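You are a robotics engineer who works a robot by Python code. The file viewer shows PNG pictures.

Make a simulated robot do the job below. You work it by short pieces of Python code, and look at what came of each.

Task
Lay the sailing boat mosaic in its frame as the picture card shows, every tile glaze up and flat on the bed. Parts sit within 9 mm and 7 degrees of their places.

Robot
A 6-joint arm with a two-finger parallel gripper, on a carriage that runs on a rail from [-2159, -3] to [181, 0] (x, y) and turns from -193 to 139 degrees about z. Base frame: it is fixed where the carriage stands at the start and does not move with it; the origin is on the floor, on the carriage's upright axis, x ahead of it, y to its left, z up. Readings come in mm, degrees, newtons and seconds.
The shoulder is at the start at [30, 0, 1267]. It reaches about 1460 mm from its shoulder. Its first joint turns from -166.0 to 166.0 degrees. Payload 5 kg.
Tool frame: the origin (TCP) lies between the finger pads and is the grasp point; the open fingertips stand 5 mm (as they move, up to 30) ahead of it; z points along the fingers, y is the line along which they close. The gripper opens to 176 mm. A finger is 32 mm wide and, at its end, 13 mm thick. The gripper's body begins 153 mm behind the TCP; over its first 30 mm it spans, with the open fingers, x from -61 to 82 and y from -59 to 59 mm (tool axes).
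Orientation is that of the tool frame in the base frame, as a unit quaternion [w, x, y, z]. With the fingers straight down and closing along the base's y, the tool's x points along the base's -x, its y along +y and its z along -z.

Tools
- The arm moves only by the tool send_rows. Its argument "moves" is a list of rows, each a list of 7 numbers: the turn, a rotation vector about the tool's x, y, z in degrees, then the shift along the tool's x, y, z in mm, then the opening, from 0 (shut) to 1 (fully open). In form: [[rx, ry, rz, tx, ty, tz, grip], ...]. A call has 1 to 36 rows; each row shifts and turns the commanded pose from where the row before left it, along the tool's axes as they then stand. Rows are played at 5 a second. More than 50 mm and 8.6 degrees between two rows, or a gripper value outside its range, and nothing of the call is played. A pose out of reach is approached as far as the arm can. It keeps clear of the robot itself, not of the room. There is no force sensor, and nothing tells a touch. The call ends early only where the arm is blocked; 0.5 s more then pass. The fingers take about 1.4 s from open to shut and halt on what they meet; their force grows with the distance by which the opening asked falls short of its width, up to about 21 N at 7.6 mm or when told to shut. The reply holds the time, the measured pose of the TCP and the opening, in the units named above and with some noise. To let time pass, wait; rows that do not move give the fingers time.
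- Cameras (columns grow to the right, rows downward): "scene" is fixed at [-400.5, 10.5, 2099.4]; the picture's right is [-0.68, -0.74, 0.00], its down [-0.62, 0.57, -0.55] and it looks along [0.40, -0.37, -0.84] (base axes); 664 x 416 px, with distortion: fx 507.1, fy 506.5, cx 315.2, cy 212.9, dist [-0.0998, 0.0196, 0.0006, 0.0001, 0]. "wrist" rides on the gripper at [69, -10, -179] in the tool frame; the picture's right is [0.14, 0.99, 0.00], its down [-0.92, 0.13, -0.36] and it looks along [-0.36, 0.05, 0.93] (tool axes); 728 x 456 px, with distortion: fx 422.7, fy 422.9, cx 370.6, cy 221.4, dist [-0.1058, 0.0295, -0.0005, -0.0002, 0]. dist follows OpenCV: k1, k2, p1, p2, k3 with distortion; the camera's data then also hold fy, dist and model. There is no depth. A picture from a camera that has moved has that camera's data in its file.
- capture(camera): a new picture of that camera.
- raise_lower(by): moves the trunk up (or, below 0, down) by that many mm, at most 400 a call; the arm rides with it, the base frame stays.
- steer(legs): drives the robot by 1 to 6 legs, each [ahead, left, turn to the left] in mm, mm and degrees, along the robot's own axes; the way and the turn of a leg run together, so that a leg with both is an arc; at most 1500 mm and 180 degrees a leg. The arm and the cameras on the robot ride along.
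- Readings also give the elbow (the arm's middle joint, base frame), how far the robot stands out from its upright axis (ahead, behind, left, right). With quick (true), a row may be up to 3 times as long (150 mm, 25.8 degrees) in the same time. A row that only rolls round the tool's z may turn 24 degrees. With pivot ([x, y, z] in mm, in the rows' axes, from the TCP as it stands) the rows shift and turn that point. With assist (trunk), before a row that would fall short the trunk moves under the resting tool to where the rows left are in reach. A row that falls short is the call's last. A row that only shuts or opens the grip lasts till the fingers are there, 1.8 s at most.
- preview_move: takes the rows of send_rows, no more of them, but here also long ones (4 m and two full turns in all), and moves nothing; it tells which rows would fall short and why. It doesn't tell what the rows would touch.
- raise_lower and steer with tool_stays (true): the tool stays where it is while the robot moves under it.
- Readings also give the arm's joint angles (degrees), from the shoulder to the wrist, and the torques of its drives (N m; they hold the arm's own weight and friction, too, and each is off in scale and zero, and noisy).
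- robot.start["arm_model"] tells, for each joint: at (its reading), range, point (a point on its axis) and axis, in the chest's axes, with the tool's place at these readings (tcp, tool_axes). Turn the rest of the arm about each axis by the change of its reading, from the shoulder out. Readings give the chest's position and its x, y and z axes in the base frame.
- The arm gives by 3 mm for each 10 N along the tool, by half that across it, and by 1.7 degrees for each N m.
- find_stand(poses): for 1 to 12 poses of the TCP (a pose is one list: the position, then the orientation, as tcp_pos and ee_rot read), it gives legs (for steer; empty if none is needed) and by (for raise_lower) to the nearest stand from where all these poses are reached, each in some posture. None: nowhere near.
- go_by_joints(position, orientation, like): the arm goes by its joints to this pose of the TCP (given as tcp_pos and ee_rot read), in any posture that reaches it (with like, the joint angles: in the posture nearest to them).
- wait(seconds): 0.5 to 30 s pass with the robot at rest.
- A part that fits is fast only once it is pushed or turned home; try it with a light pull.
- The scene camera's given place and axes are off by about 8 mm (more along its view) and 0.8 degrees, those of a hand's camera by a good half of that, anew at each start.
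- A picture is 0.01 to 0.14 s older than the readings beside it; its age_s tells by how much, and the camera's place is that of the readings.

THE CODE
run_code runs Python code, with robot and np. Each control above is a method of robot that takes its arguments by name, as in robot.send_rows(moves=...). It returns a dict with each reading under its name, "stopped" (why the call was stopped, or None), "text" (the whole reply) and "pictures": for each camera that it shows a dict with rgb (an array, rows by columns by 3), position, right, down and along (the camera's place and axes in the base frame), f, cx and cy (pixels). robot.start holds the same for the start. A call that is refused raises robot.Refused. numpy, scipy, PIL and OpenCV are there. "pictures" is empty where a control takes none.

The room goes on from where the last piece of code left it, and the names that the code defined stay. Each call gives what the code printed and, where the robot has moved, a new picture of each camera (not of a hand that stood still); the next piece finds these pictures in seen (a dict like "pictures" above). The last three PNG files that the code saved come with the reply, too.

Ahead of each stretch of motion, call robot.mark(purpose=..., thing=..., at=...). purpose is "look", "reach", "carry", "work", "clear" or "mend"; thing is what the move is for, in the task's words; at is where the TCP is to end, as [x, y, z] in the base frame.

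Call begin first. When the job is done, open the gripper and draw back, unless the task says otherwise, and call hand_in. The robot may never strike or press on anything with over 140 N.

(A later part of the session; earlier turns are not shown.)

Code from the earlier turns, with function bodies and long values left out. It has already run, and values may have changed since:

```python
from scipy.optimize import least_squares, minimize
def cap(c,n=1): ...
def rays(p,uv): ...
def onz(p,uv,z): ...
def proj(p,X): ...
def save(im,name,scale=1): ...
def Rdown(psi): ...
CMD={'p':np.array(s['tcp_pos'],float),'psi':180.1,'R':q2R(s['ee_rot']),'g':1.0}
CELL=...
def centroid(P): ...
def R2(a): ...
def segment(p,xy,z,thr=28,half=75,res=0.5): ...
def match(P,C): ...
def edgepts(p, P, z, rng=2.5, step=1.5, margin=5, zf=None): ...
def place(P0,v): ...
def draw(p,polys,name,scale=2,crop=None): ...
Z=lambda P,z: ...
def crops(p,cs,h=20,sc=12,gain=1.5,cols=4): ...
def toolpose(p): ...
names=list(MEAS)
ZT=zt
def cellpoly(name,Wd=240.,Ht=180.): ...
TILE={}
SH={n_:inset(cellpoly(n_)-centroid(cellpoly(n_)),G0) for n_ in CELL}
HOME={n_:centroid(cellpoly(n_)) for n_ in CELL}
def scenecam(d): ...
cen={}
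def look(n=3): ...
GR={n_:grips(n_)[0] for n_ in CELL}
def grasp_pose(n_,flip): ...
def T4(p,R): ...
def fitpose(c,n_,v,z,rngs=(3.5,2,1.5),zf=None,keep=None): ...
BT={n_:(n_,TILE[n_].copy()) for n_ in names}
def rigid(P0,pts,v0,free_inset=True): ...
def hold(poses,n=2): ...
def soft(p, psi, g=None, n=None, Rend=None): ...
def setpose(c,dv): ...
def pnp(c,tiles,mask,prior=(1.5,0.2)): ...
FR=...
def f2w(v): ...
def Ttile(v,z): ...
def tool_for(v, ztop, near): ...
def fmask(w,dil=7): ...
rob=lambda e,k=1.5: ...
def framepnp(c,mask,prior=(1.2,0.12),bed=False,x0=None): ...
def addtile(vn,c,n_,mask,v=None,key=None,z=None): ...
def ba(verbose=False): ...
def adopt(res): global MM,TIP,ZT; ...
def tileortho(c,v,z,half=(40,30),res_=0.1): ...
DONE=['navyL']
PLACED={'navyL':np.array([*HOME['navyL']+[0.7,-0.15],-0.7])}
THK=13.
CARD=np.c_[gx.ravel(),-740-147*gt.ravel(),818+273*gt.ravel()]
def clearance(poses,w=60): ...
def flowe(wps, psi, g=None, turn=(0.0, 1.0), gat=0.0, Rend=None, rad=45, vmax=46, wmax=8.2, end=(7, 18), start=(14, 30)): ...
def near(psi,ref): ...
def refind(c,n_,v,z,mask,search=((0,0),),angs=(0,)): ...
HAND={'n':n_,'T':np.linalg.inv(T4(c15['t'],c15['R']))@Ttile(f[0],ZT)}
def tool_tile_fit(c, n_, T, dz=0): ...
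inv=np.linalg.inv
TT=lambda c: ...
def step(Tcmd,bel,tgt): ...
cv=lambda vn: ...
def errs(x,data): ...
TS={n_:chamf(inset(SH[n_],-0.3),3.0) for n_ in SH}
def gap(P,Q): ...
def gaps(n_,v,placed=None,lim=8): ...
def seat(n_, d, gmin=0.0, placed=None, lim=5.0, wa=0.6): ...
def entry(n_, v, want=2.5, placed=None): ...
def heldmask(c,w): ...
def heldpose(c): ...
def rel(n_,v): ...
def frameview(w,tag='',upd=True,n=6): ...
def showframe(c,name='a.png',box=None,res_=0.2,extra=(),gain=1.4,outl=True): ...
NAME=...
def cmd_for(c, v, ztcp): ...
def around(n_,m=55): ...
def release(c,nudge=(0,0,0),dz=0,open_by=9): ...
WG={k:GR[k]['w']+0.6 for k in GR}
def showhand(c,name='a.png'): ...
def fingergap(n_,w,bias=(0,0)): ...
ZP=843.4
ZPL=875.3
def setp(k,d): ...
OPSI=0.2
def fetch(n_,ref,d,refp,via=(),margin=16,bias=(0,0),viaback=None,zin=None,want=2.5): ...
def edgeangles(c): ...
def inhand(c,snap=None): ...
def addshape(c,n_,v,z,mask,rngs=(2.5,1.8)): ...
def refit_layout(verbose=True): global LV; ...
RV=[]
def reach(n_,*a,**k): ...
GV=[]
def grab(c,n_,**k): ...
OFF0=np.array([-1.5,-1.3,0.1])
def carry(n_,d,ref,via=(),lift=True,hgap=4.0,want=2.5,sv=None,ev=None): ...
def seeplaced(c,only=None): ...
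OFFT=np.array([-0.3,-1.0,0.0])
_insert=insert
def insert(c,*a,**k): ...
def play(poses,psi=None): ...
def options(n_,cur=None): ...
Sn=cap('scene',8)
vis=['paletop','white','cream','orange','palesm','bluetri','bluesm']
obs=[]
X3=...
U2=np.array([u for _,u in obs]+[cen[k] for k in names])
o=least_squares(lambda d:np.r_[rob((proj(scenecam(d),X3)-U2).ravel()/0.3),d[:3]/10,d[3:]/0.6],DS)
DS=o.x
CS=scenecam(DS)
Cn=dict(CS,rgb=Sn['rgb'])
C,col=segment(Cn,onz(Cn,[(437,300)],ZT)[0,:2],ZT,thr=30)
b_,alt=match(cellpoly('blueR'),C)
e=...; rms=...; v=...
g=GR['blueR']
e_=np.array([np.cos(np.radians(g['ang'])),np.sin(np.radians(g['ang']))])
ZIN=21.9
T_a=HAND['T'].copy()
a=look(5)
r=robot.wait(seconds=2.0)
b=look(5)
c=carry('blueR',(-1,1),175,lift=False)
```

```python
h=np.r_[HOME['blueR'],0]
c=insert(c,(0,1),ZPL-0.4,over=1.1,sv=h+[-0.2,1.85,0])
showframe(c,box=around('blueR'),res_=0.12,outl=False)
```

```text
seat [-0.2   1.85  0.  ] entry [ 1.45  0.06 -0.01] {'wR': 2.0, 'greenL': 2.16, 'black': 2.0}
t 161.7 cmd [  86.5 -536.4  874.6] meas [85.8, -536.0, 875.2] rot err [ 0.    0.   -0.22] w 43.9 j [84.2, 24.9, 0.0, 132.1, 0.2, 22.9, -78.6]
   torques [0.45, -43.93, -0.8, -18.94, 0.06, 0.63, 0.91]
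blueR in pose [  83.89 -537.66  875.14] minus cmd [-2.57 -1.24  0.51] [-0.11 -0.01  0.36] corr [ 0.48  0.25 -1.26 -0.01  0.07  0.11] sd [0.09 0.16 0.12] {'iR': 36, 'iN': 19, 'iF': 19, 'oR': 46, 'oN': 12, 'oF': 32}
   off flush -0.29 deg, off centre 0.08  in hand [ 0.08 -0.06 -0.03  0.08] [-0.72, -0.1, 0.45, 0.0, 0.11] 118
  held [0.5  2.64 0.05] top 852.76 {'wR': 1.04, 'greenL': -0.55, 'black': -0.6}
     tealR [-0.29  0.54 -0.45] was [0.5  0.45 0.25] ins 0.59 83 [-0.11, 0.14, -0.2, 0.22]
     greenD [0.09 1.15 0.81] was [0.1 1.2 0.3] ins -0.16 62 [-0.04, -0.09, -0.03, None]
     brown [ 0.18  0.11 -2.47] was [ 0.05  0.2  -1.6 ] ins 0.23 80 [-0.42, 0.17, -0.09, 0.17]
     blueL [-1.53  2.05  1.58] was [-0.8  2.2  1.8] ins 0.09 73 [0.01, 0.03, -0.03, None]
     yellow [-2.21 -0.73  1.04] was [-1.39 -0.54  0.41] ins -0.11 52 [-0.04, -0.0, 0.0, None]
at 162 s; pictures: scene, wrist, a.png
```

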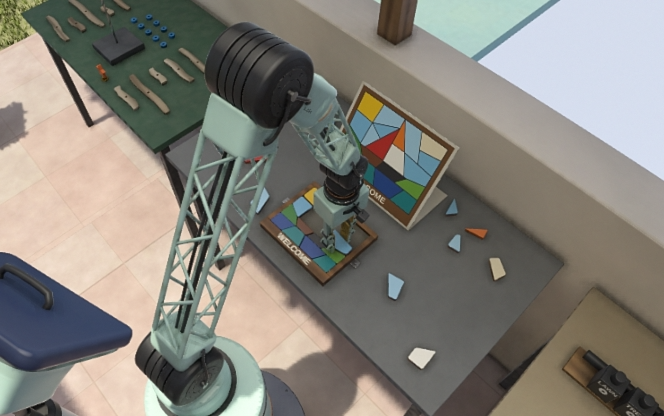

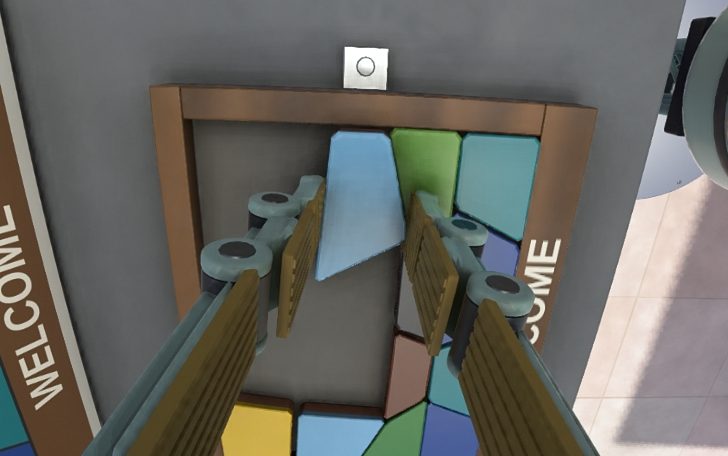

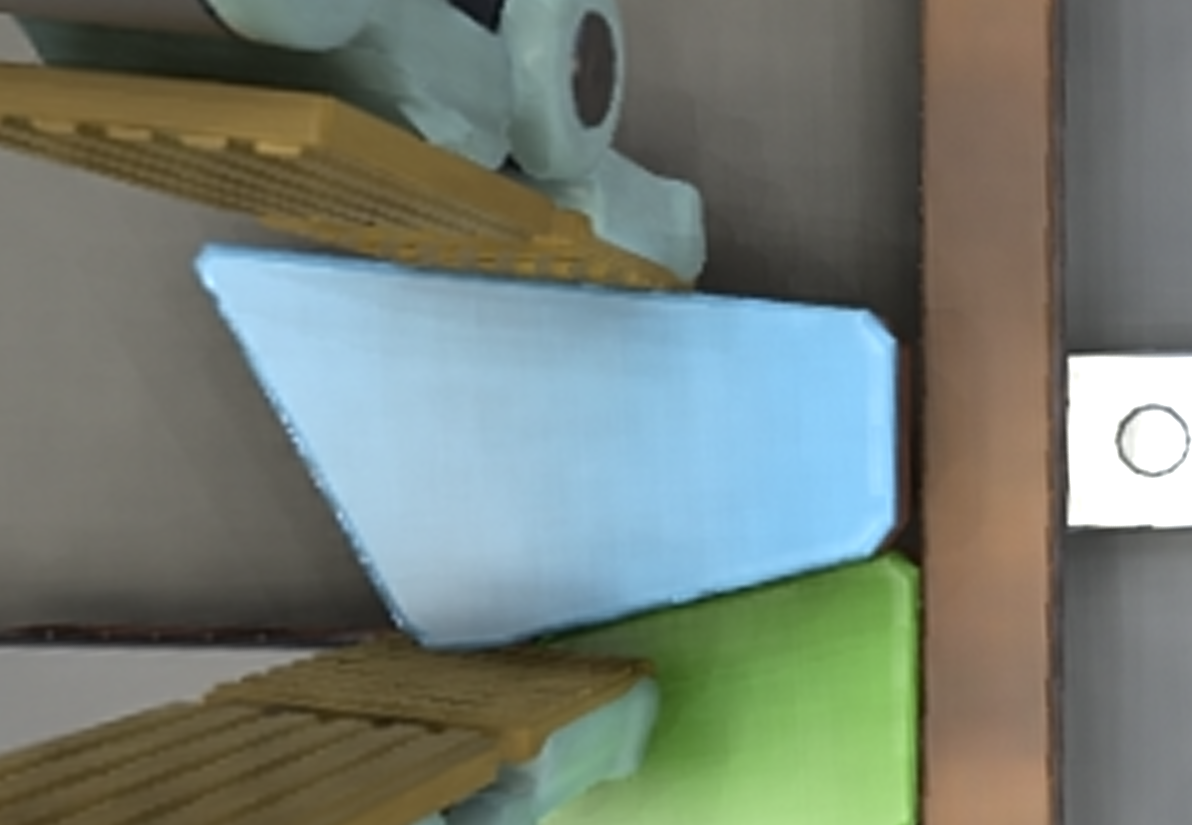

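```python
c=release(c,(-0.7,-0.5,0),open_by=9)
showframe(c,box=around('blueR'),res_=0.12,outl=False)
print(options('bluesm'),options('cream'),options('paletall'))
```

```text
t 163.2 cmd [  85.8 -536.9  874.6] meas [83.6, -537.7, 874.7] rot err [ 0.    0.   -0.22] w 52.9 j [84.2, 25.0, 0.0, 131.9, 0.1, 23.1, -78.6]
blueR let go pose [  82.7  -539.3   874.95] minus cmd [-3.06 -2.37  0.33] [0.06 0.11 0.4 ] corr [-0.8   0.52 -1.49  0.02  0.07  0.03] sd [0.08 0.16 0.13] {'iR': 44, 'iN': 20, 'iF': 20, 'oR': 46, 'oN': 7, 'oF': 27}
  lies [ 0.8   1.26 -1.68] ins 0.14 117 [-0.53, -0.1, 0.33, -0.02, 0.16] rms 0.25 {'wR': 1.04, 'greenL': -0.04, 'black': 1.19}
     navyL [ 0.97  0.34 -0.02] was [ 0.65  0.45 -0.1 ] ins 0.62 56 [-0.13, -0.0, 0.0, None]
     tealR [-0.67  0.54 -0.15] was [0.5  0.45 0.25] ins 0.64 77 [-0.07, 0.24, -0.15, 0.61]
     greenD [-0.99  1.22  0.1 ] was [0.1 1.2 0.3] ins 0.13 60 [-0.01, -0.13, -0.01, None]
     greenL [-0.85  1.29 -0.07] was [-0.3   0.85  0.05] ins -0.07 67 [0.03, 0.0, 0.03, None]
     brown [-0.4   0.14 -1.81] was [ 0.05  0.2  -1.6 ] ins 0.31 85 [-0.16, 0.09, -0.03, 0.08]
     blueL [-1.95  2.27  2.07] was [-0.8  2.2  1.8] ins 0.07 71 [0.01, -0.02, -0.02, None]
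     yellow [-2.67 -0.4   0.85] was [-1.39 -0.54  0.41] ins 0.06 66 [-0.03, 0.0, 0.01, None]
     blueR [ 0.8   1.26 -1.68] was [ 0.8   1.26 -1.68] ins 0.14 117 [-0.53, -0.1, 0.33, -0.03, 0.15]
[(188, 238, 114), (240, 58, -66)] [(174, 138, 0), (438, -42, 180)] [(234, 109, -60), (285, 289, 120)]
at 163 s; pictures: scene, wrist, a.png
```

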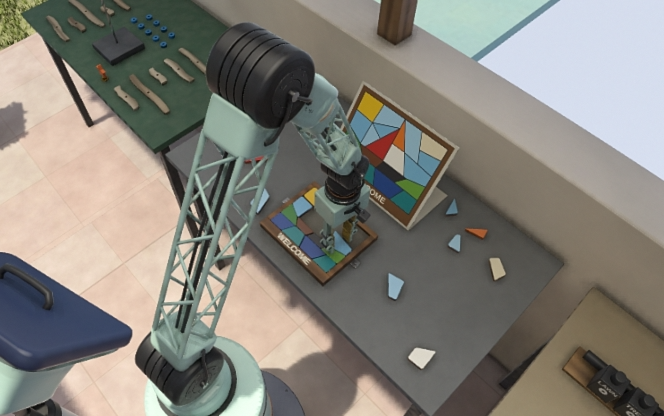

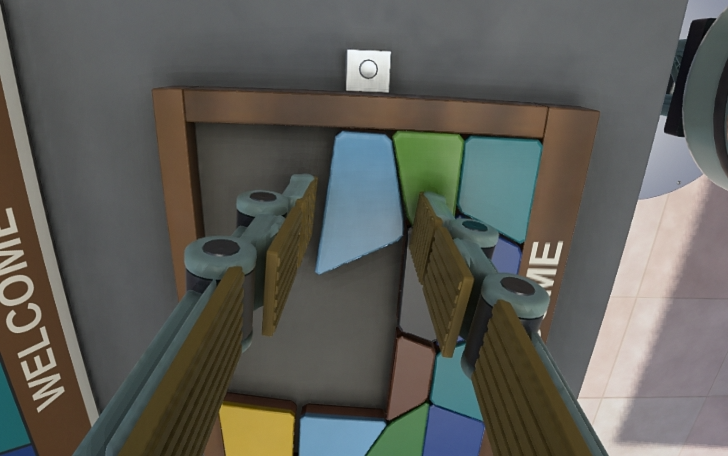

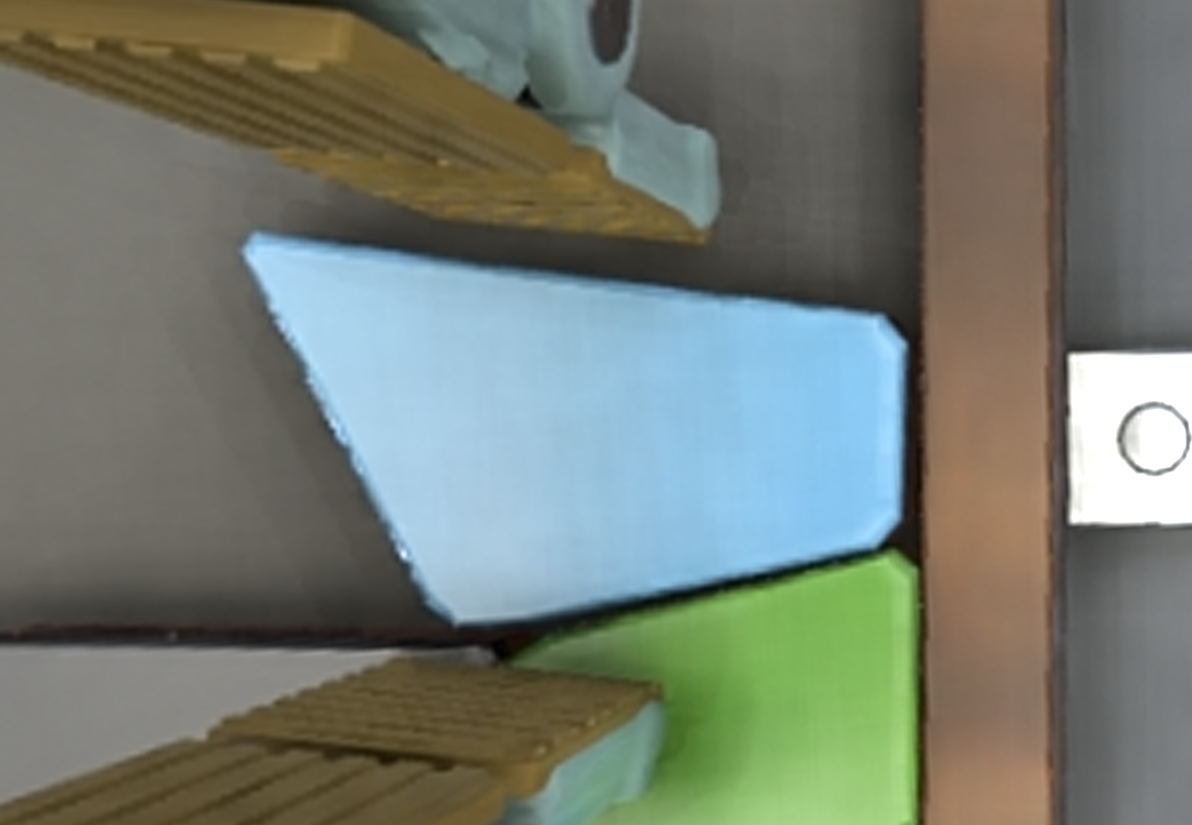

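```python
fl=onz(CS,[(486.7,353.3),(510,371.7)],0); print('wall foot',fl.round(0)); yw=fl[:,1].mean()
for uv in [(388.3,60),(580,186)]:
    d=rays(CS,[uv])[0]; print('wall top',(CS['position']+d*(yw-CS['position'][1])/d[1]).round(0))
for uv in [(398,44),(378,33)]:
    d=rays(CS,[uv])[0]; print('post',[(CS['position']+d*(z-CS['position'][2])/d[2]).round(0) for z in(950,1000)])
print(TILE['bluesm'],options('bluesm'))
xy,psi=grasp_pose('bluesm',0)
for a in (58,238): print(a,clearance([(np.r_[xy,z],Rdown(a),0) for z in (853,875,900)],68))
```

```text
wall foot [[ -425.  -997.     0.]
 [ -544. -1005.     0.]]
wall top [  344. -1001.  1091.]
wall top [ -320. -1001.  1102.]
post [array([  483., -1234.,   950.]), array([  445., -1181.,  1000.])]
post [array([  574., -1228.,   950.]), array([  532., -1174.,  1000.])]
[ 455.49415428 -865.0645725   124.48147466] [(188, 238, 114), (240, 58, -66)]
58 (np.float64(30.8), 'body', 0)
238 (np.float64(23.7), 'body', 0)
at 163 s; pictures: none, as the robot has not moved
```

```python
gx,gz=np.meshgrid(np.arange(-450,760,12.),np.arange(820,1101,12.)); CARD=np.r_[CARD[:38*32],np.c_[gx.ravel(),np.full(gx.size,-997.),gz.ravel()]]
setp('greenL',[-0.55,1.1,0]); setp('tealR',[-0.2,0.5,-0.1])
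c=fetch('bluesm',58,(-1,1),-66,via=[(455,-680)])
```

```text
bluesm psi 58.0 20 card clearance (np.float64(31.1), 'body', 16)
t 167.5 cmd [ 459.  -862.6  875.2] meas [460.5, -861.8, 874.8] rot err [-0.06  0.1  -0.21] w 66.7 j [63.5, 52.1, 0.0, 69.7, 0.1, 58.3, 58.2]
   cam minus cmd [ 1.4  -1.7   0.98]
   bluesm [ 457.57 -867.31  124.25   -0.42] moved [ 2.1 -2.2 -0.2] 90 [0.16, -0.06, 0.07, -0.23] rms 0.20
   finger room {}
t 169.7 cmd [ 460.3 -864.5  852.9] meas [460.9, -862.5, 852.2] rot err [-0.06  0.1  -0.54] w 51.0 j [63.5, 53.3, 0.0, 70.1, 0.1, 56.7, 58.1]
   width 51.0 expected 51.3 fit [-0.46 -0.61 -0.84] ins -0.36 88 [0.18, -0.13, 0.08, -0.5] rms 0.28 in hand [-3.76 -2.03 21.89]
   off flush 0.84 deg, off centre -0.03[-3.76 -2.03 21.89]
seat [-0.55  2.37 -0.  ] {'wR': -0.0, 'blueR': 0.0} entry [ 1.95 -0.46 -0.  ] {'wR': 2.5, 'blueR': 2.5}
22 psi -65.6 card clearance (np.float64(30.9), 'body', 1)
t 174.2 cmd [  66.1 -582.4  882.2] meas [65.4, -583.2, 881.5] rot err [ 0.    0.   -0.54] w 0.2 j [86.5, 26.7, 0.0, 126.5, 0.0, 26.8, 158.6]
Traceback (most recent call last):
  File "code83", line 4, in <module>
    c=fetch('bluesm',58,(-1,1),-66,via=[(455,-680)])
  File "code53", line 11, in fetch
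    c=carry(n_,d,refp,via=via[::-1] if viaback is None else viaback,want=want); print('   ',HAND['T'][:3,3].round(2))
  File "code69", line 13, in carry
    r=play(ps,psi); w=r['grip_width']; assert w>10,'tile lost'
                                              ^^^^
AssertionError: tile lost
at 174 s; pictures: scene, wrist, a.png
```

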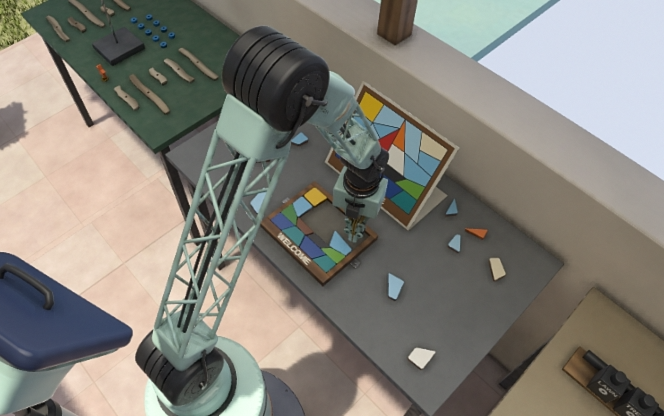

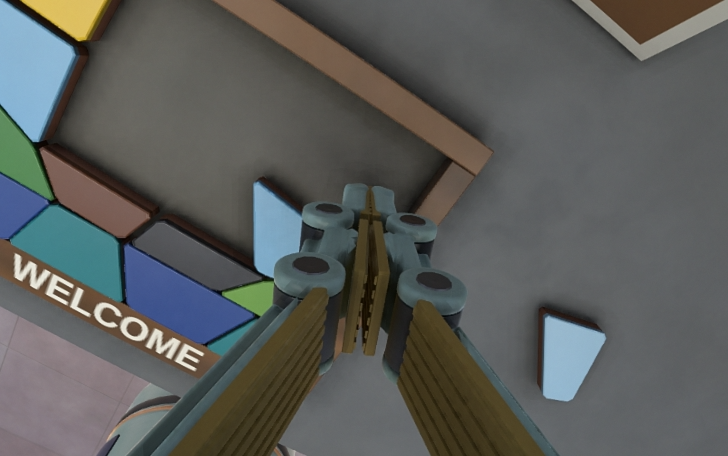

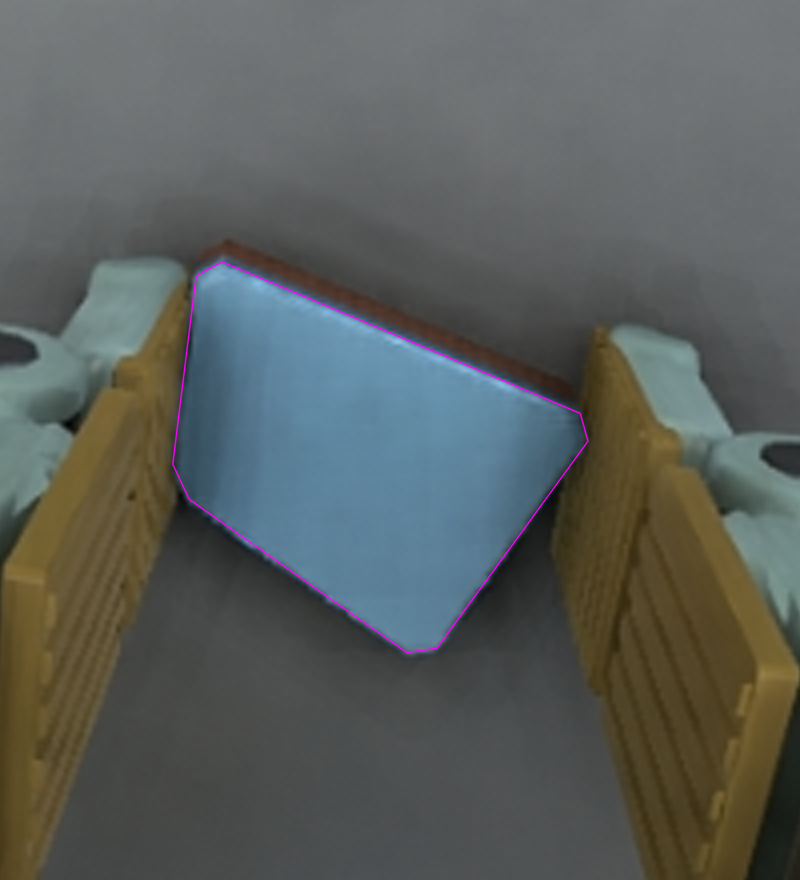

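```python
Th=HAND['T'].copy(); HAND['n']=None; cgrab=GV[-1][1]
Sn=cap('scene',8); Cn=dict(CS,rgb=Sn['rgb'])
save(crops(Sn,[(300,138)],h=25,sc=16,cols=1,gain=1.3),'a.png')
C,col=segment(Cn,onz(Cn,[(299,139)],ZT)[0,:2],ZT,thr=30); b_,alt=match(cellpoly('bluesm'),C); print(col,b_,alt)
v=b_[1]
for it in range(2): v,e,rms=rigid(SH['bluesm'],edgepts(Cn,place(SH['bluesm'],v),ZT,rng=3.5),v)
print(v,e,rms); vland=v[:3].copy()
def replay(p0,psi0,pend,psi1,via,T):
    sv_=dict(CMD); CMD.update(p=np.array(p0,float),psi=psi0,R=Rdown(psi0)); p=np.array(pend,float); zt=p[2]+22
    ps=flowe([(*p0[:2],zt+4),*[(*q,zt+4) for q in via],(p[0],p[1],p[2]+22),p+[0,0,7]],psi1,turn=(0.1,0.9),end=(12,26)); CMD.update(sv_)
    for i,(pp_,R,g) in enumerate(ps[:14]):
        M=T4(pp_,R)@T; print(i+1,M[:3,3].round(1),round(np.degrees(np.arctan2(M[1,0],M[0,0]))%360,1))
replay([460.3,-864.5,852.9],57.7,[66.1,-582.4,882.2],-65.6,[(455,-680)],Th)
print('blueR landed -224.9 -621.2 178.7'); cb=[g for g in GV if g[0]=='blueR'][0][1]
Tb=inv(TT(cb))@Ttile([-288.7,-631.6,236.3],ZT); Tb[:3,3]=[-8.92,4.13,23]
replay([-290.6,-640.2,854],230.6,[90,-540,883.3],-5.7,[],Tb)
```

```text
[105.2415  145.88156 166.12521] (np.float64(0.424148804252694), array([ 466.80354807, -738.12695055,   87.46038597,    2.19490121])) (np.float64(2.889326534383735), array([ 465.1078594 , -737.68293648,  280.55213065,    1.57479047]))
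[ 466.75175326 -737.87690851   85.78767024   -0.38213492] [0.07, -0.02, 0.01, 0.06] 0.6000912249460383
1 [ 456.6 -866.6  845. ] 123.3
2 [ 456.2 -857.7  872.5] 119.2
3 [ 455.  -821.7  885. ] 111.1
4 [ 453.7 -783.1  886.3] 102.9
5 [ 452.6 -744.3  886.3] 94.7
6 [ 448.2 -706.1  886.3] 86.6
7 [ 423.4 -677.5  886. ] 78.4
8 [ 388.4 -662.6  885.7] 70.2
9 [ 351.7 -652.7  885.3] 62.1
10 [ 315.1 -643.   884.9] 53.9
11 [ 278.5 -633.2  884.5] 45.7
12 [ 242.  -623.6  884.1] 37.6
13 [ 205.5 -614.   883.8] 29.4
14 [ 169.1 -604.5  883.4] 21.2
blueR landed -224.9 -621.2 178.7
1 [-288.1 -630.7  838.2] 236.2
2 [-287.5 -630.9  850.4] 232.2
3 [-283.8 -630.8  864.5] 224.0
4 [-273.3 -629.1  875. ] 215.9
5 [-259.6 -626.6  880.9] 207.8
6 [-245.1 -624.1  883.9] 199.7
7 [-230.4 -621.6  885.3] 191.6
8 [-215.9 -619.1  885.6] 183.4
9 [-201.5 -616.8  885.5] 175.3
10 [-187.4 -614.5  885.3] 167.2
11 [-173.4 -612.2  885.2] 159.1
12 [-159.6 -609.9  885. ] 151.0
13 [-146.  -607.6  884.9] 142.8
14 [-132.6 -605.3  884.7] 134.7
at 174 s; pictures: a.png
```

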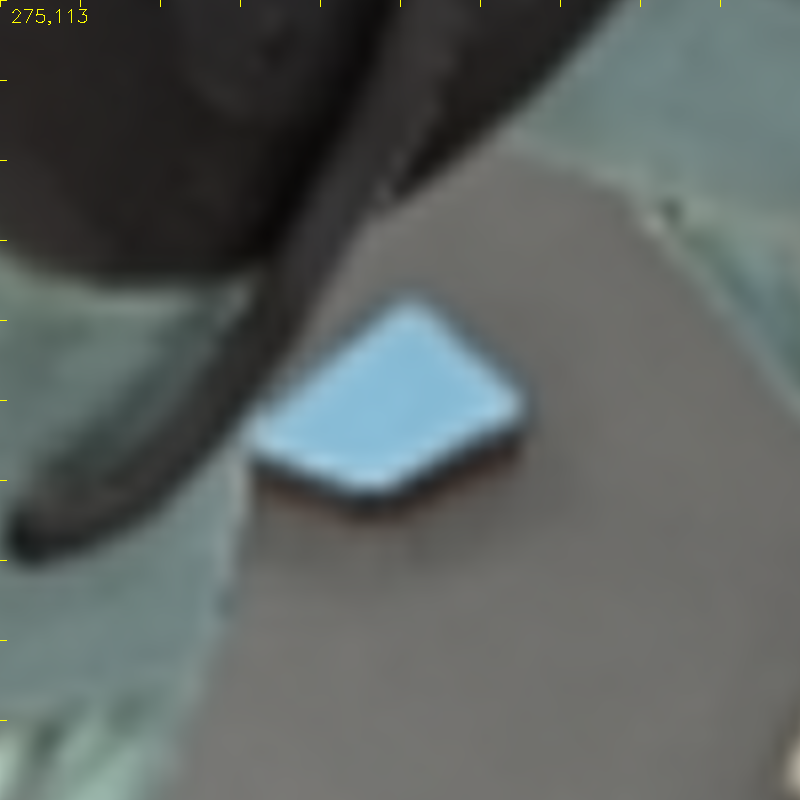

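```python
TILE['bluesm']=vland.copy(); SQ=3.6
def grab(c,n_,bias=(0,0),zin=None):
    zin=ZIN if zin is None else zin
    xy,psi=grasp_pose(n_,0); psi=near(psi,CMD['psi']); e=c['t']-CMD['p']; e=np.r_[0.6*e[:2]+0.4*OFFT[:2],0.3*e[2]+0.2]
    p=np.r_[xy+np.array(bias),ZT+zin]-e; psi-=0.2
    ps=soft(p,psi,n=4); ps=hold(ps,1); ps+=[(ps[-1][0],ps[-1][1],(WG[n_]-SQ)/176)]
    r=play(ps,psi); w=r['grip_width']; c2=look(5); c2['w']=w; zs=[CMD['p'][2]+0.3,CMD['p'][2]+0.3,r['tcp_pos'][2],c2['t'][2]]
    if c['seen']:
        x,l,co=pnp(c2,c['seen'],fmask(w)); c2=setpose(c2,x[:6]); c2['w']=w
        if l: zs.append(c2['t'][2])
    z=float(np.mean(zs)); print('   heights',np.round(zs,1),'-> top of tile %.1f ahead of the TCP'%(z-ZT))
    c2=setpose(c2,np.r_[0,0,z-toolpose(c2['raw'])[0][2],0,0,0]); c2['w']=w
    g=GR[n_]; a=c2['psi']-g['ang']; a=TILE[n_][2]+(a-TILE[n_][2]+90)%180-90
    v0=np.r_[(c2['t']+c2['R'][:,2]*zin)[:2]-R2(a)@g['ctr'],a]; best=None
    ex=np.array([np.cos(np.radians(c2['psi'])),np.sin(np.radians(c2['psi']))])
    for v in (v0,v0+np.r_[ex*2,0],v0-np.r_[ex*2,0],TILE[n_]):
        f=fitpose(c2,n_,v,ZT,rngs=(3,2,1.5))
        if f is not None and (best is None or len(f[1])/(0.15+f[3])>len(best[1])/(0.15+best[3])): best=f
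    f=best; HAND.update(n=n_,T=inv(TT(c2))@Ttile(f[0],ZT)); T=HAND['T']; GV.append((n_,c2))
    print('   width',w,'expected',round(WG[n_],1),'fit',(f[0][:3]-v0).round(2),'ins %.2f'%f[0][3],len(f[1]),f[2],'rms %.2f'%f[3],'in hand',T[:3,3].round(2))
    return c2
def smoothpath(P,rad=60):
    P=[np.array(q,float) for q in P]; pts=[P[0]]
    for i in range(1,len(P)-1):
        a,b,c=P[i-1],P[i],P[i+1]; la,lc=np.linalg.norm(a-b),np.linalg.norm(c-b); A=b+(a-b)/la*min(rad,la*0.5); Cc=b+(c-b)/lc*min(rad,lc*0.5)
        pts+=[(1-u)**2*A+2*u*(1-u)*b+u*u*Cc for u in np.linspace(0,1,12)]
    pts.append(P[-1]); pts=np.array(pts); return pts,np.r_[0,np.cumsum(np.linalg.norm(np.diff(pts,axis=0),axis=1))]
def framedist(xy):
    q=R2(-FR['a'])@(np.array(xy)-FR['c']); return np.linalg.norm(np.maximum([abs(q[0])-137,max(q[1]-118,-q[1]-107)],0))
def carry(n_,d,ref,via=(),hgap=4.0,want=2.5,sv=None,ev=None,vmax=42,wmax=7.0):
    sv=seat(n_,d) if sv is None else sv
    if ev is None: ev,cl=entry(n_,sv,want)
    print('seat',rel(n_,sv),gaps(n_,sv),'entry',rel(n_,ev),gaps(n_,ev))
    p,psi=tool_for(f2w(ev),ZP+THK+hgap,ref); p=p-OFF0-0.95*Rdown(psi)[:,0]; psi-=OPSI
    robot.mark(purpose='carry',thing=NAME[n_],at=[float(p[0]),float(p[1]),ZPL])
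    p0=CMD['p'].copy(); psi0=CMD['psi']; g=CMD['g']; pts,sl=smoothpath([p0[:2],*via,p[:2]]); L=sl[-1]
    n=int(np.ceil(max(L/vmax,abs(psi-psi0)/wmax)))+3; k=np.arange(n); sp=np.minimum(1,np.minimum(k+1,n-k)/4.0); e=np.cumsum(sp)/sp.sum()
    zlow=p0[2]+23; zhigh=p[2]+7; ps=[(p0+[0,0,z],CMD['R'],g) for z in (4,12)]
    for i,u in enumerate(e):
        xy=np.array([np.interp(u*L,sl,pts[:,j]) for j in range(2)]); t=np.clip((170-framedist(xy))/90,0,1); t=t*t*(3-2*t); z=zlow+(zhigh-zlow)*t
        z=min(z,p0[2]+(20,28,34,40,60)[min(i,4)]); ps.append((np.r_[xy,z],Rdown(psi0+(psi-psi0)*u),g))
    ps+=[(p+[0,0,z],ps[-1][1],g) for z in (4,1.2,0,0)]
    # the held tile must pass over the rim
    for q,R,_ in ps[:-4]:
        P=(Z(TS[n_],-THK)@HAND['T'][:3,:3].T+HAND['T'][:3,3])@R.T+q
        if min(framedist(x[:2]) for x in P)<12: assert P[:,2].min()>849,('too low',q)
    cl=clearance(ps,WG[n_]); print(len(ps),'psi',round(psi,1),'card clearance',cl); assert cl[0]>12
    r=play(ps,psi); w=r['grip_width']; assert w>WG[n_]-SQ+1.0,'tile lost'
    c=frameview(w,n_+' hover'); f=inhand(c); print('  in hand',f[0].round(2),f[2],len(f[1])); v,z=heldpose(c); print('  held',rel(n_,v),'top',round(z,2),gaps(n_,v)); seeplaced(c)
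    return c
print(options('bluesm'))
c=fetch('bluesm',20,(-1,1),-66,via=[(400,-660)])
```

```text
[(171, 19, -66), (351, 199, 114)]
bluesm psi 19.3 16 card clearance (np.float64(46.7), 'tip', 9)
t 177.6 cmd [ 470.5 -737.7  875.2] meas [471.2, -735.3, 872.0] rot err [ 0.25 -0.07 -0.46] w 67.7 j [59.1, 43.9, 0.0, 88.7, 0.0, 47.8, 101.1]
   cam minus cmd [-0.41  1.27 -1.36]
   bluesm [ 466.47 -737.26   85.98   -0.2 ] moved [-0.3  0.6  0.2] 86 [0.11, -0.11, 0.07, -0.39] rms 0.23
   finger room {}
t 179.7 cmd [ 470.3 -738.5  853.1] meas [472.3, -735.7, 851.7] rot err [ 0.25 -0.07 -0.47] w 51.5 j [59.1, 45.1, 0.0, 89.3, 0.1, 45.9, 101.1]
   heights [853.4 853.4 851.7 852.4] -> top of tile 21.7 ahead of the TCP
   width 51.5 expected 51.3 fit [-1.56 -0.43  0.39] ins -0.38 79 [0.09, -0.05, 0.05, -0.49] rms 0.25 in hand [-4.61 -2.08 21.73]
   off flush -0.39 deg, off centre -0.15[-4.61 -2.08 21.73]
seat [-0.55  2.37 -0.  ] {'wR': -0.0, 'blueR': 0.0} entry [ 1.95 -0.46 -0.  ] {'wR': 2.5, 'blueR': 2.5}
22 psi -66.9 card clearance (np.float64(46.4), 'tip', 5)
t 184.4 cmd [  66.3 -583.1  882. ] meas [65.4, -584.3, 879.3] rot err [ 0.    0.   -0.52] w 51.5 j [86.5, 26.9, 0.0, 126.5, -0.3, 26.5, 160.1]
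bluesm hover pose [  63.51 -585.28  878.2 ] minus cmd [-2.76 -2.13 -3.82] [-0.13  0.26  0.58] corr [-1.29  0.68 -2.44 -0.07  0.09  0.13] sd [0.18 0.1  0.36] {'iR': 28, 'iN': 33, 'iF': 34, 'oR': 29, 'oF': 32}
   off flush -0.61 deg, off centre 0.19  in hand [-0.24 -0.31  0.22  0.08] [-0.0, 0.08, 0.03, 0.0] 84
  held [-0.06 -0.78  0.6 ] top 856.47 {'wR': 0.31, 'blueR': 2.92}
     tealM [ 1.48 -0.17  0.2 ] was [1.8 0.1 0.2] ins 0.19 111 [-0.0, 0.08, -0.0, 0.01]
     tealR [-0.43  0.25 -0.22] was [-0.2  0.5 -0.1] ins 0.41 51 [-0.0, -0.01, -0.01, None]
     navyM [ 0.51 -0.15 -0.34] was [0.7 0.5 0. ] ins 0.33 55 [-0.01, None, 0.0, -0.06]
     greenL [-0.43  0.97 -0.11] was [-0.55  1.1   0.  ] ins -0.04 50 [-0.02, -0.01, -0.02, None]
     brown [-0.7  -0.27 -1.48] was [ 0.05  0.2  -1.6 ] ins 0.05 87 [0.04, -0.17, 0.01, -0.08]
     blueL [-1.87  1.96  2.3 ] was [-0.8  2.2  1.8] ins 0.02 64 [-0.0, -0.02, -0.0, None]
    [-4.42 -1.73 21.72]
at 184 s; pictures: scene, wrist, a.png, b.png
```

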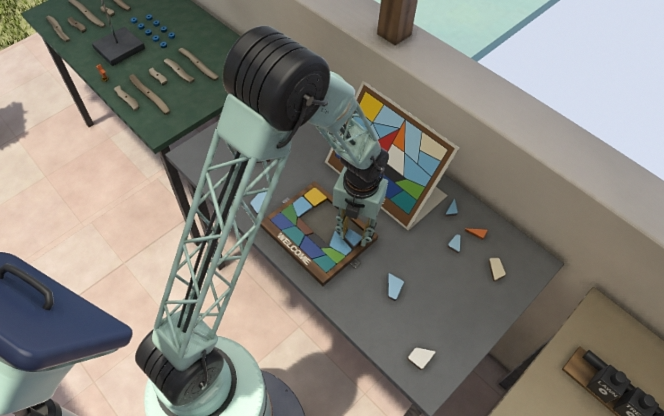

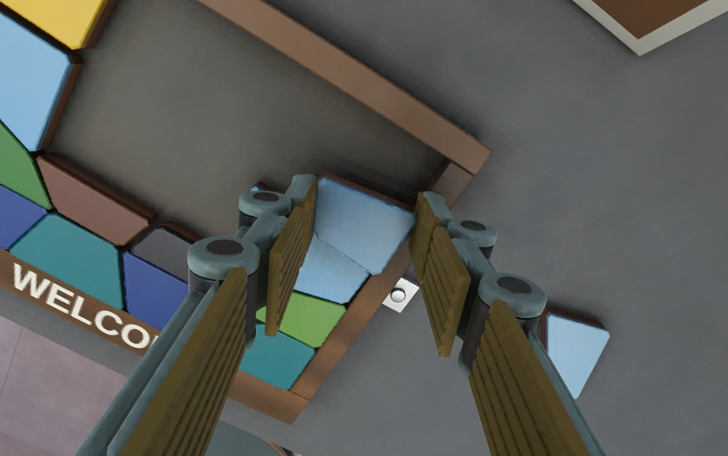

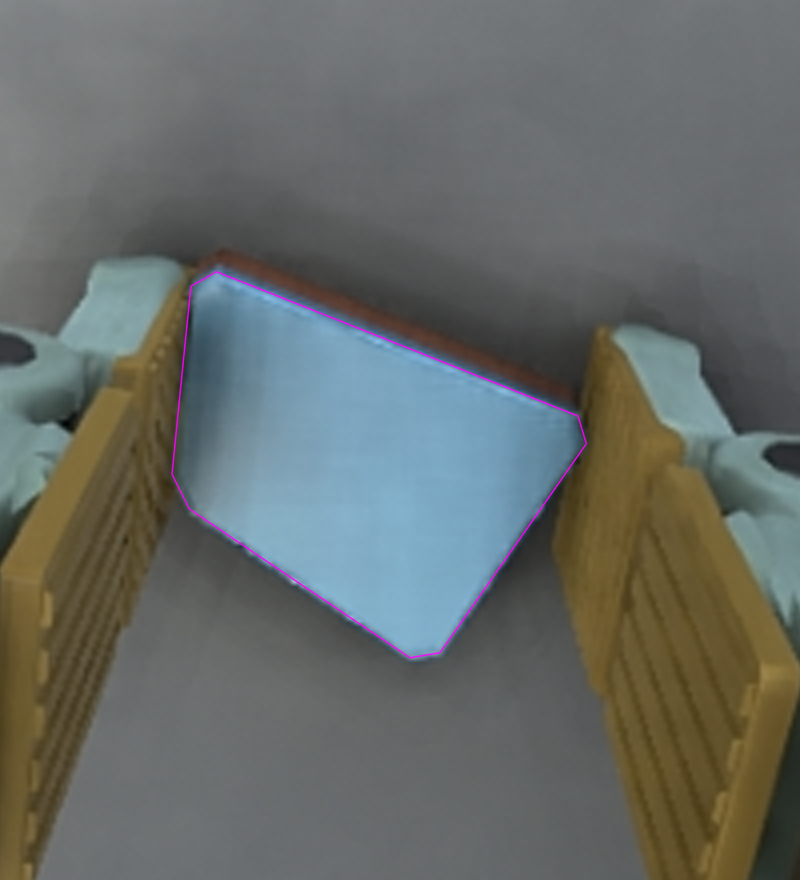

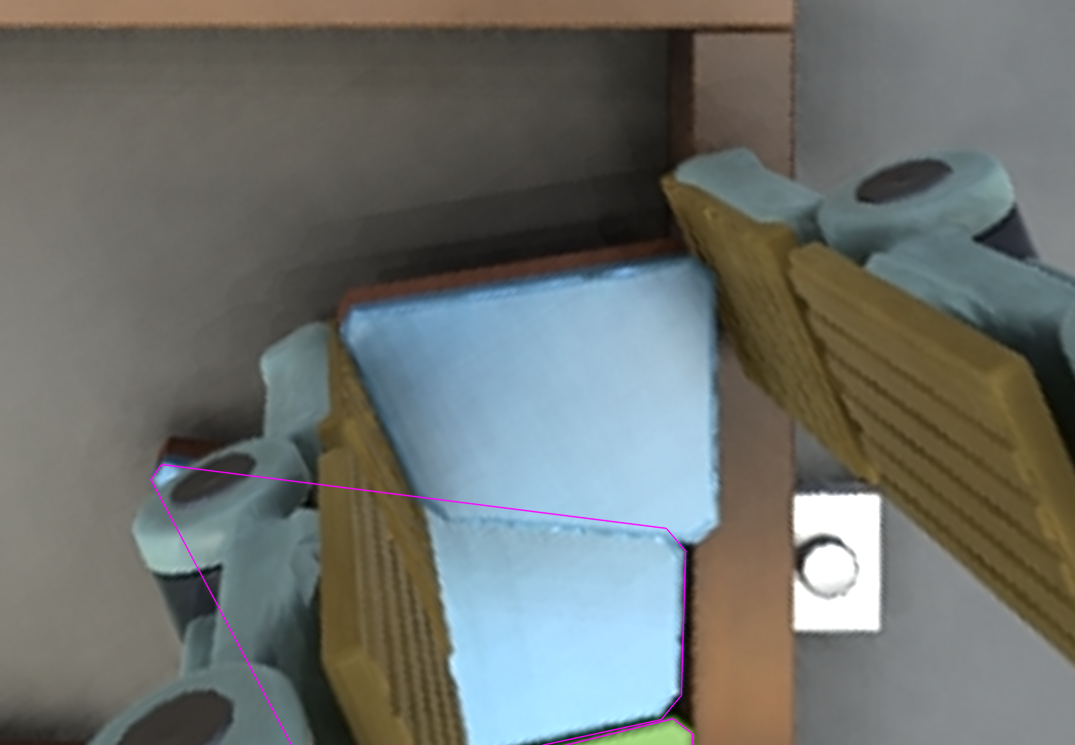

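```python
import inspect
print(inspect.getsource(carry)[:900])
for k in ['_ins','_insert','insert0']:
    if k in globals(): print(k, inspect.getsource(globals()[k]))
c=frameview(51.5,'bluesm hover2'); f=inhand(c); print(f[0].round(2),f[2]); v,z=heldpose(c); print(rel('bluesm',v),z,gaps('bluesm',v))
showframe(c,'a.png',res_=0.25,extra=[(place(TS[k],[*HOME[k],0]),(0,255,0)) for k in HOME if k not in PLACED])
save(c['rgb'],'b.png')
print({k:np.round(v,1) for k,v in HOME.items()})
```

```text
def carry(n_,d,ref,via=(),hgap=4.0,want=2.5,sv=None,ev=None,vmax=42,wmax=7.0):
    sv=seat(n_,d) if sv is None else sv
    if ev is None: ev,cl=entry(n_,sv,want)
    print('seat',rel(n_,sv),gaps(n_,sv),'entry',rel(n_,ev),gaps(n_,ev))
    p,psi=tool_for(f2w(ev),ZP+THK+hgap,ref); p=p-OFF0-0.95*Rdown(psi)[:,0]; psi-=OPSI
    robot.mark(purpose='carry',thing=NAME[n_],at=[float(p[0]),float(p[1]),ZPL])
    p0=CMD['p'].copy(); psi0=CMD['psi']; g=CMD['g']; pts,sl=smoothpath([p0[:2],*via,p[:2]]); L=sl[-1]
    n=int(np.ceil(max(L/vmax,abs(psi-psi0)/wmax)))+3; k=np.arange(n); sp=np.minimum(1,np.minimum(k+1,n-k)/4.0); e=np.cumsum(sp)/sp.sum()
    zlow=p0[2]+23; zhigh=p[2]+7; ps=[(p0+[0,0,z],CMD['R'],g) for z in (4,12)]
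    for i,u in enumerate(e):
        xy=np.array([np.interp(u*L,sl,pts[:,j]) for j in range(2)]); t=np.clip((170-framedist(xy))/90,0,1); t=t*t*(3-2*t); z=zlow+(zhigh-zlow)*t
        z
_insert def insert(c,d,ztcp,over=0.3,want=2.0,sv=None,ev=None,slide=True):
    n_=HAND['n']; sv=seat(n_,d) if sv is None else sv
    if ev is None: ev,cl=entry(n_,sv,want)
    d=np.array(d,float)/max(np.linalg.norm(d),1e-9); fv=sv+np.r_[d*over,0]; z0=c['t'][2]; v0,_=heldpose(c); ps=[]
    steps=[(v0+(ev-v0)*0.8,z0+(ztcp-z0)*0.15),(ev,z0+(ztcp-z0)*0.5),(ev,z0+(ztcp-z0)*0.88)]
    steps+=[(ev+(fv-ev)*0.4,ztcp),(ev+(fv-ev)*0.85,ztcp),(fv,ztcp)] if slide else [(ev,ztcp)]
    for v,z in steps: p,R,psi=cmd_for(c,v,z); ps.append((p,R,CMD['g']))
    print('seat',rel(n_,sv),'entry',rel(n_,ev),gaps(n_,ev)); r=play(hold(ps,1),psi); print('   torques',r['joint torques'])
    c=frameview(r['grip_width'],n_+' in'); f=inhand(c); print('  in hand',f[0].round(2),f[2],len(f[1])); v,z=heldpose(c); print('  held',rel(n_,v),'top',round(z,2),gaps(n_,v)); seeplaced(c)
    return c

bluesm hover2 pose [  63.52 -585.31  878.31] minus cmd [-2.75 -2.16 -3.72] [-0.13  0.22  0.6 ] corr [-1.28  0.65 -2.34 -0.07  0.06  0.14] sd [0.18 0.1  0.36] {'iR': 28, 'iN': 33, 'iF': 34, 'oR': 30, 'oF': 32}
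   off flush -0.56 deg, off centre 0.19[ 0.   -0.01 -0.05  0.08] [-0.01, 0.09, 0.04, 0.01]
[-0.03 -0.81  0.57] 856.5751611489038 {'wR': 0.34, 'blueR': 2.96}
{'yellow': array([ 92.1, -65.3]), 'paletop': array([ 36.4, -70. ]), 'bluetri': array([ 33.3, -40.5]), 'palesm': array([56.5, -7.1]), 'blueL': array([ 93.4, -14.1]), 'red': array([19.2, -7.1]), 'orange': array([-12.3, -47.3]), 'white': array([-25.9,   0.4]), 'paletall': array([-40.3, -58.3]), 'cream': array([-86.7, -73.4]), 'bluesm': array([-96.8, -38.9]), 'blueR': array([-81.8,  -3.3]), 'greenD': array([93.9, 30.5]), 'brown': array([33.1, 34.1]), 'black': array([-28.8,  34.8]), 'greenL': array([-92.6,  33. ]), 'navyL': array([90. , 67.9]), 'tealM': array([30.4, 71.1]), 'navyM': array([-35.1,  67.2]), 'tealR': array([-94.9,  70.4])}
at 184 s; pictures: a.png, b.png
```

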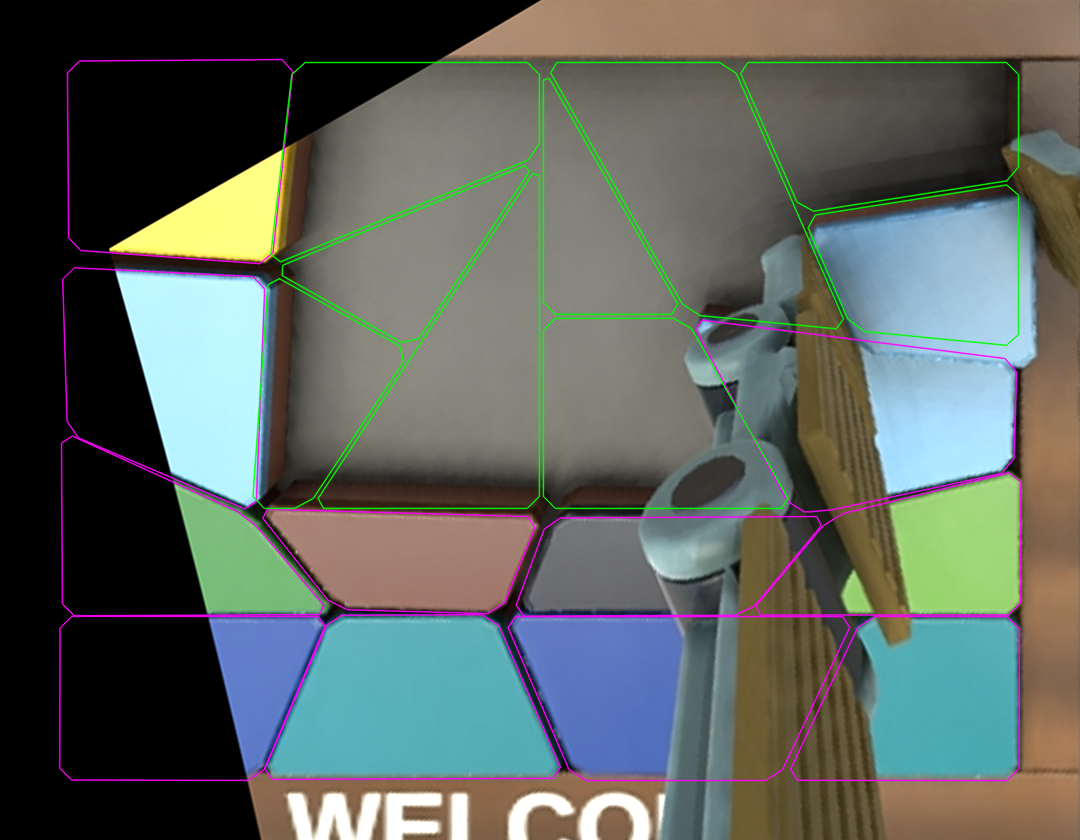

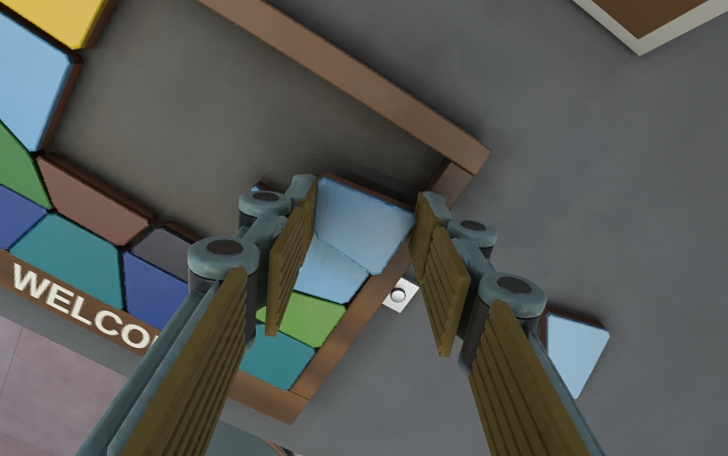

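```python
h=np.r_[HOME['bluesm'],0]
print(gaps('bluesm',h+[0.3,2.4,0]),gaps('bluesm',h+[1.8,-0.5,0]))
c['e']=c['e'].copy(); c['e'][2]=-3.0
robot.mark(purpose='carry',thing=NAME['bluesm'],at=[63.5,-583.0,875.0])
c=_insert(c,(0,1),ZPL-0.3,over=0.8,sv=h+[0.3,2.4,0],ev=h+[1.8,-0.5,0])
showframe(c,'a.png',box=around('bluesm',62),res_=0.15)
```

```text
{'wR': 0.85, 'blueR': -0.13} {'wR': 2.35, 'blueR': 2.56}
seat [0.3 2.4 0. ] entry [ 1.8 -0.5  0. ] {'wR': 2.35, 'blueR': 2.56}
t 185.8 cmd [  66.5 -579.1  878. ] meas [66.6, -580.8, 877.7] rot err [-0.16 -0.03 -0.59] w 51.5 j [86.4, 26.9, 0.0, 127.0, -0.2, 26.0, 160.7]
   torques [-0.08, -47.24, -1.19, -20.66, 0.12, 0.7, 0.79]
bluesm in pose [  64.31 -582.05  875.61] minus cmd [-2.24 -2.91 -2.39] [-0.21  0.23  0.63] corr [-1.28  0.51 -2.73 -0.1   0.15  0.03] sd [0.17 0.09 0.33] {'iR': 29, 'iN': 33, 'iF': 33, 'oR': 27, 'oF': 31}
   off flush -0.61 deg, off centre 0.19  in hand [-0.01  0.01  0.05  0.1 ] [-0.01, 0.08, 0.03, 0.02] 83
  held [0.8  2.43 0.08] top 853.86 {'wR': 1.32, 'blueR': -0.24}
     tealM [ 1.43 -0.41  0.16] was [1.8 0.1 0.2] ins 0.22 111 [-0.01, 0.04, -0.09, -0.01]
     tealR [-0.44  0.06 -0.26] was [-0.2  0.5 -0.1] ins 0.41 54 [-0.0, -0.01, -0.02, None]
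     navyM [ 0.55 -0.54 -0.15] was [0.7 0.5 0. ] ins 0.37 53 [0.06, None, -0.0, -0.05]
     greenL [-0.42  0.87 -0.05] was [-0.55  1.1   0.  ] ins 0.00 53 [0.03, -0.0, 0.01, None]
     brown [-0.75 -0.52 -1.33] was [ 0.05  0.2  -1.6 ] ins 0.04 87 [0.08, -0.18, 0.03, -0.17]
     blueL [-1.99  1.78  2.14] was [-0.8  2.2  1.8] ins 0.05 64 [-0.02, 0.01, -0.02, None]
at 186 s; pictures: scene, wrist, a.png
```

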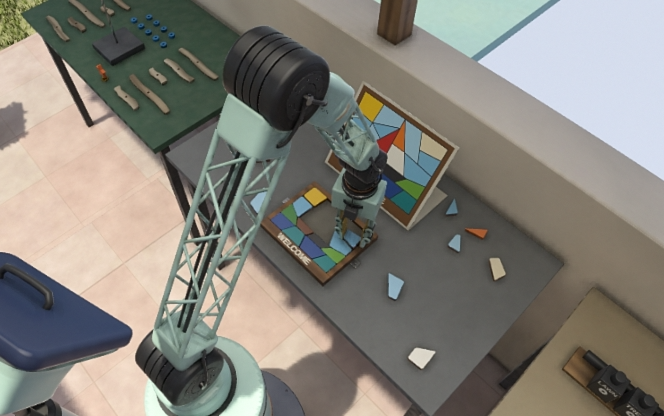

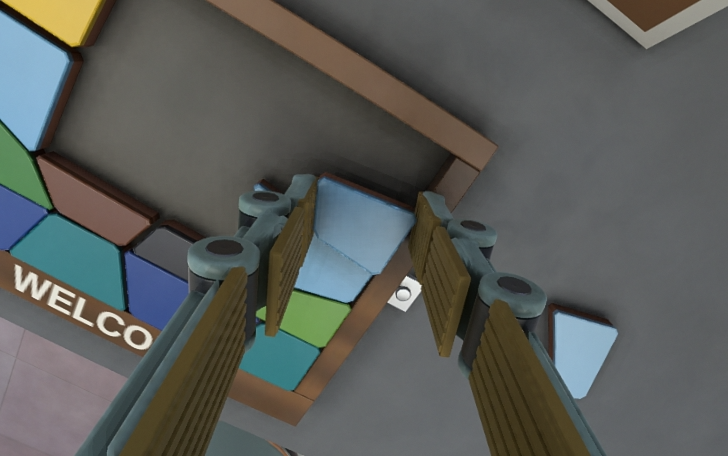

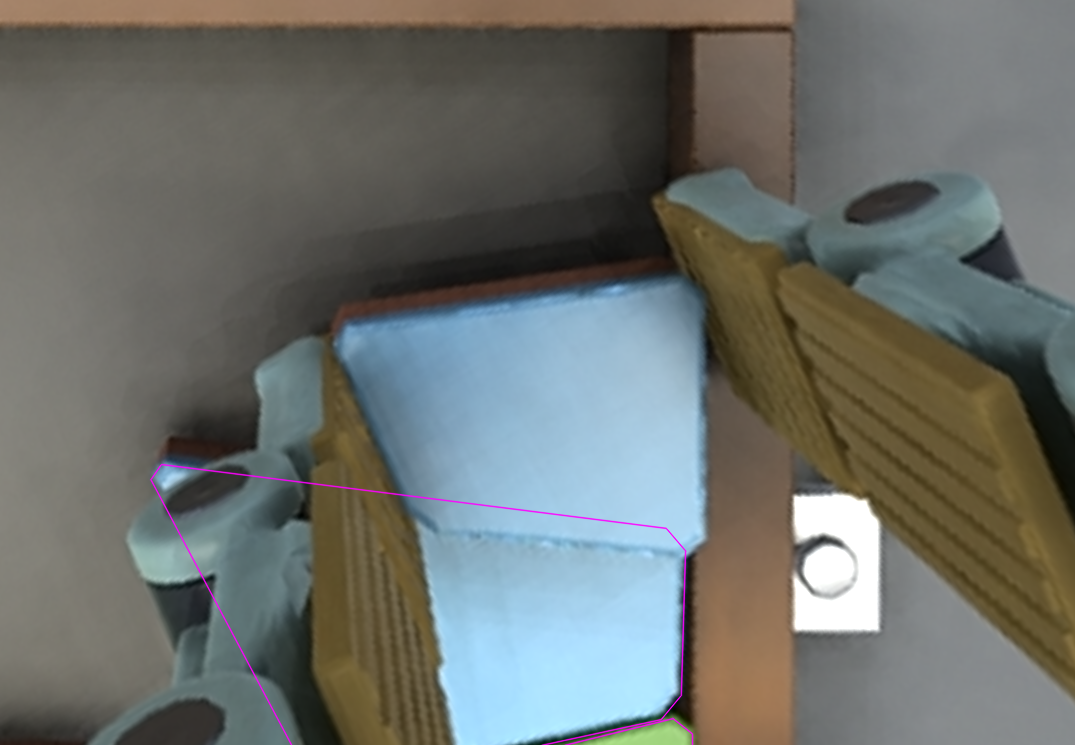

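```python
c=release(c)
showframe(c,'a.png',box=around('bluesm',62),res_=0.15); print(options('cream'), CMD['psi'])
```

```text
t 186.8 cmd [  66.5 -579.1  878. ] meas [66.7, -581.0, 877.7] rot err [-0.16 -0.03 -0.59] w 61.0 j [86.4, 26.9, 0.0, 127.0, -0.3, 26.0, 160.8]
bluesm let go pose [  64.44 -582.38  875.87] minus cmd [-2.1  -3.24 -2.13] [-0.18  0.19  0.67] corr [-1.29  0.36 -2.48 -0.08  0.09  0.06] sd [0.17 0.09 0.33] {'iR': 38, 'iN': 34, 'iF': 33, 'oR': 31, 'oF': 31}
  lies [ 2.5  -1.34  3.64] ins -0.02 86 [0.13, -0.12, 0.07, -0.25] rms 0.24 {'wR': 1.99, 'blueR': 2.48}
     tealM [ 1.57 -0.12  0.21] was [1.8 0.1 0.2] ins 0.17 111 [-0.02, 0.1, -0.08, 0.01]
     tealR [-0.44  0.16 -0.05] was [-0.2  0.5 -0.1] ins 0.40 64 [0.02, -0.02, -0.0, None]
     greenL [-0.52  0.94  0.13] was [-0.55  1.1   0.  ] ins 0.02 63 [0.03, -0.01, -0.04, None]
     brown [-0.5  -0.19 -1.42] was [ 0.05  0.2  -1.6 ] ins 0.03 87 [0.06, -0.06, 0.0, -0.11]
     blueL [-1.54  2.08  2.14] was [-0.8  2.2  1.8] ins -0.04 65 [0.0, 0.04, -0.01, None]
     blueR [ 0.5   1.08 -1.49] was [ 0.8   1.26 -1.68] ins 0.38 62 [None, -0.0, 0.02, 0.05, None]
     bluesm [ 2.5  -1.34  3.65] was [ 2.5  -1.34  3.64] ins -0.02 86 [0.13, -0.12, 0.07, -0.25]
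[(247, -42, 180), (344, 138, 0)] -67.42587361929854
at 187 s; pictures: scene, wrist, a.png
```

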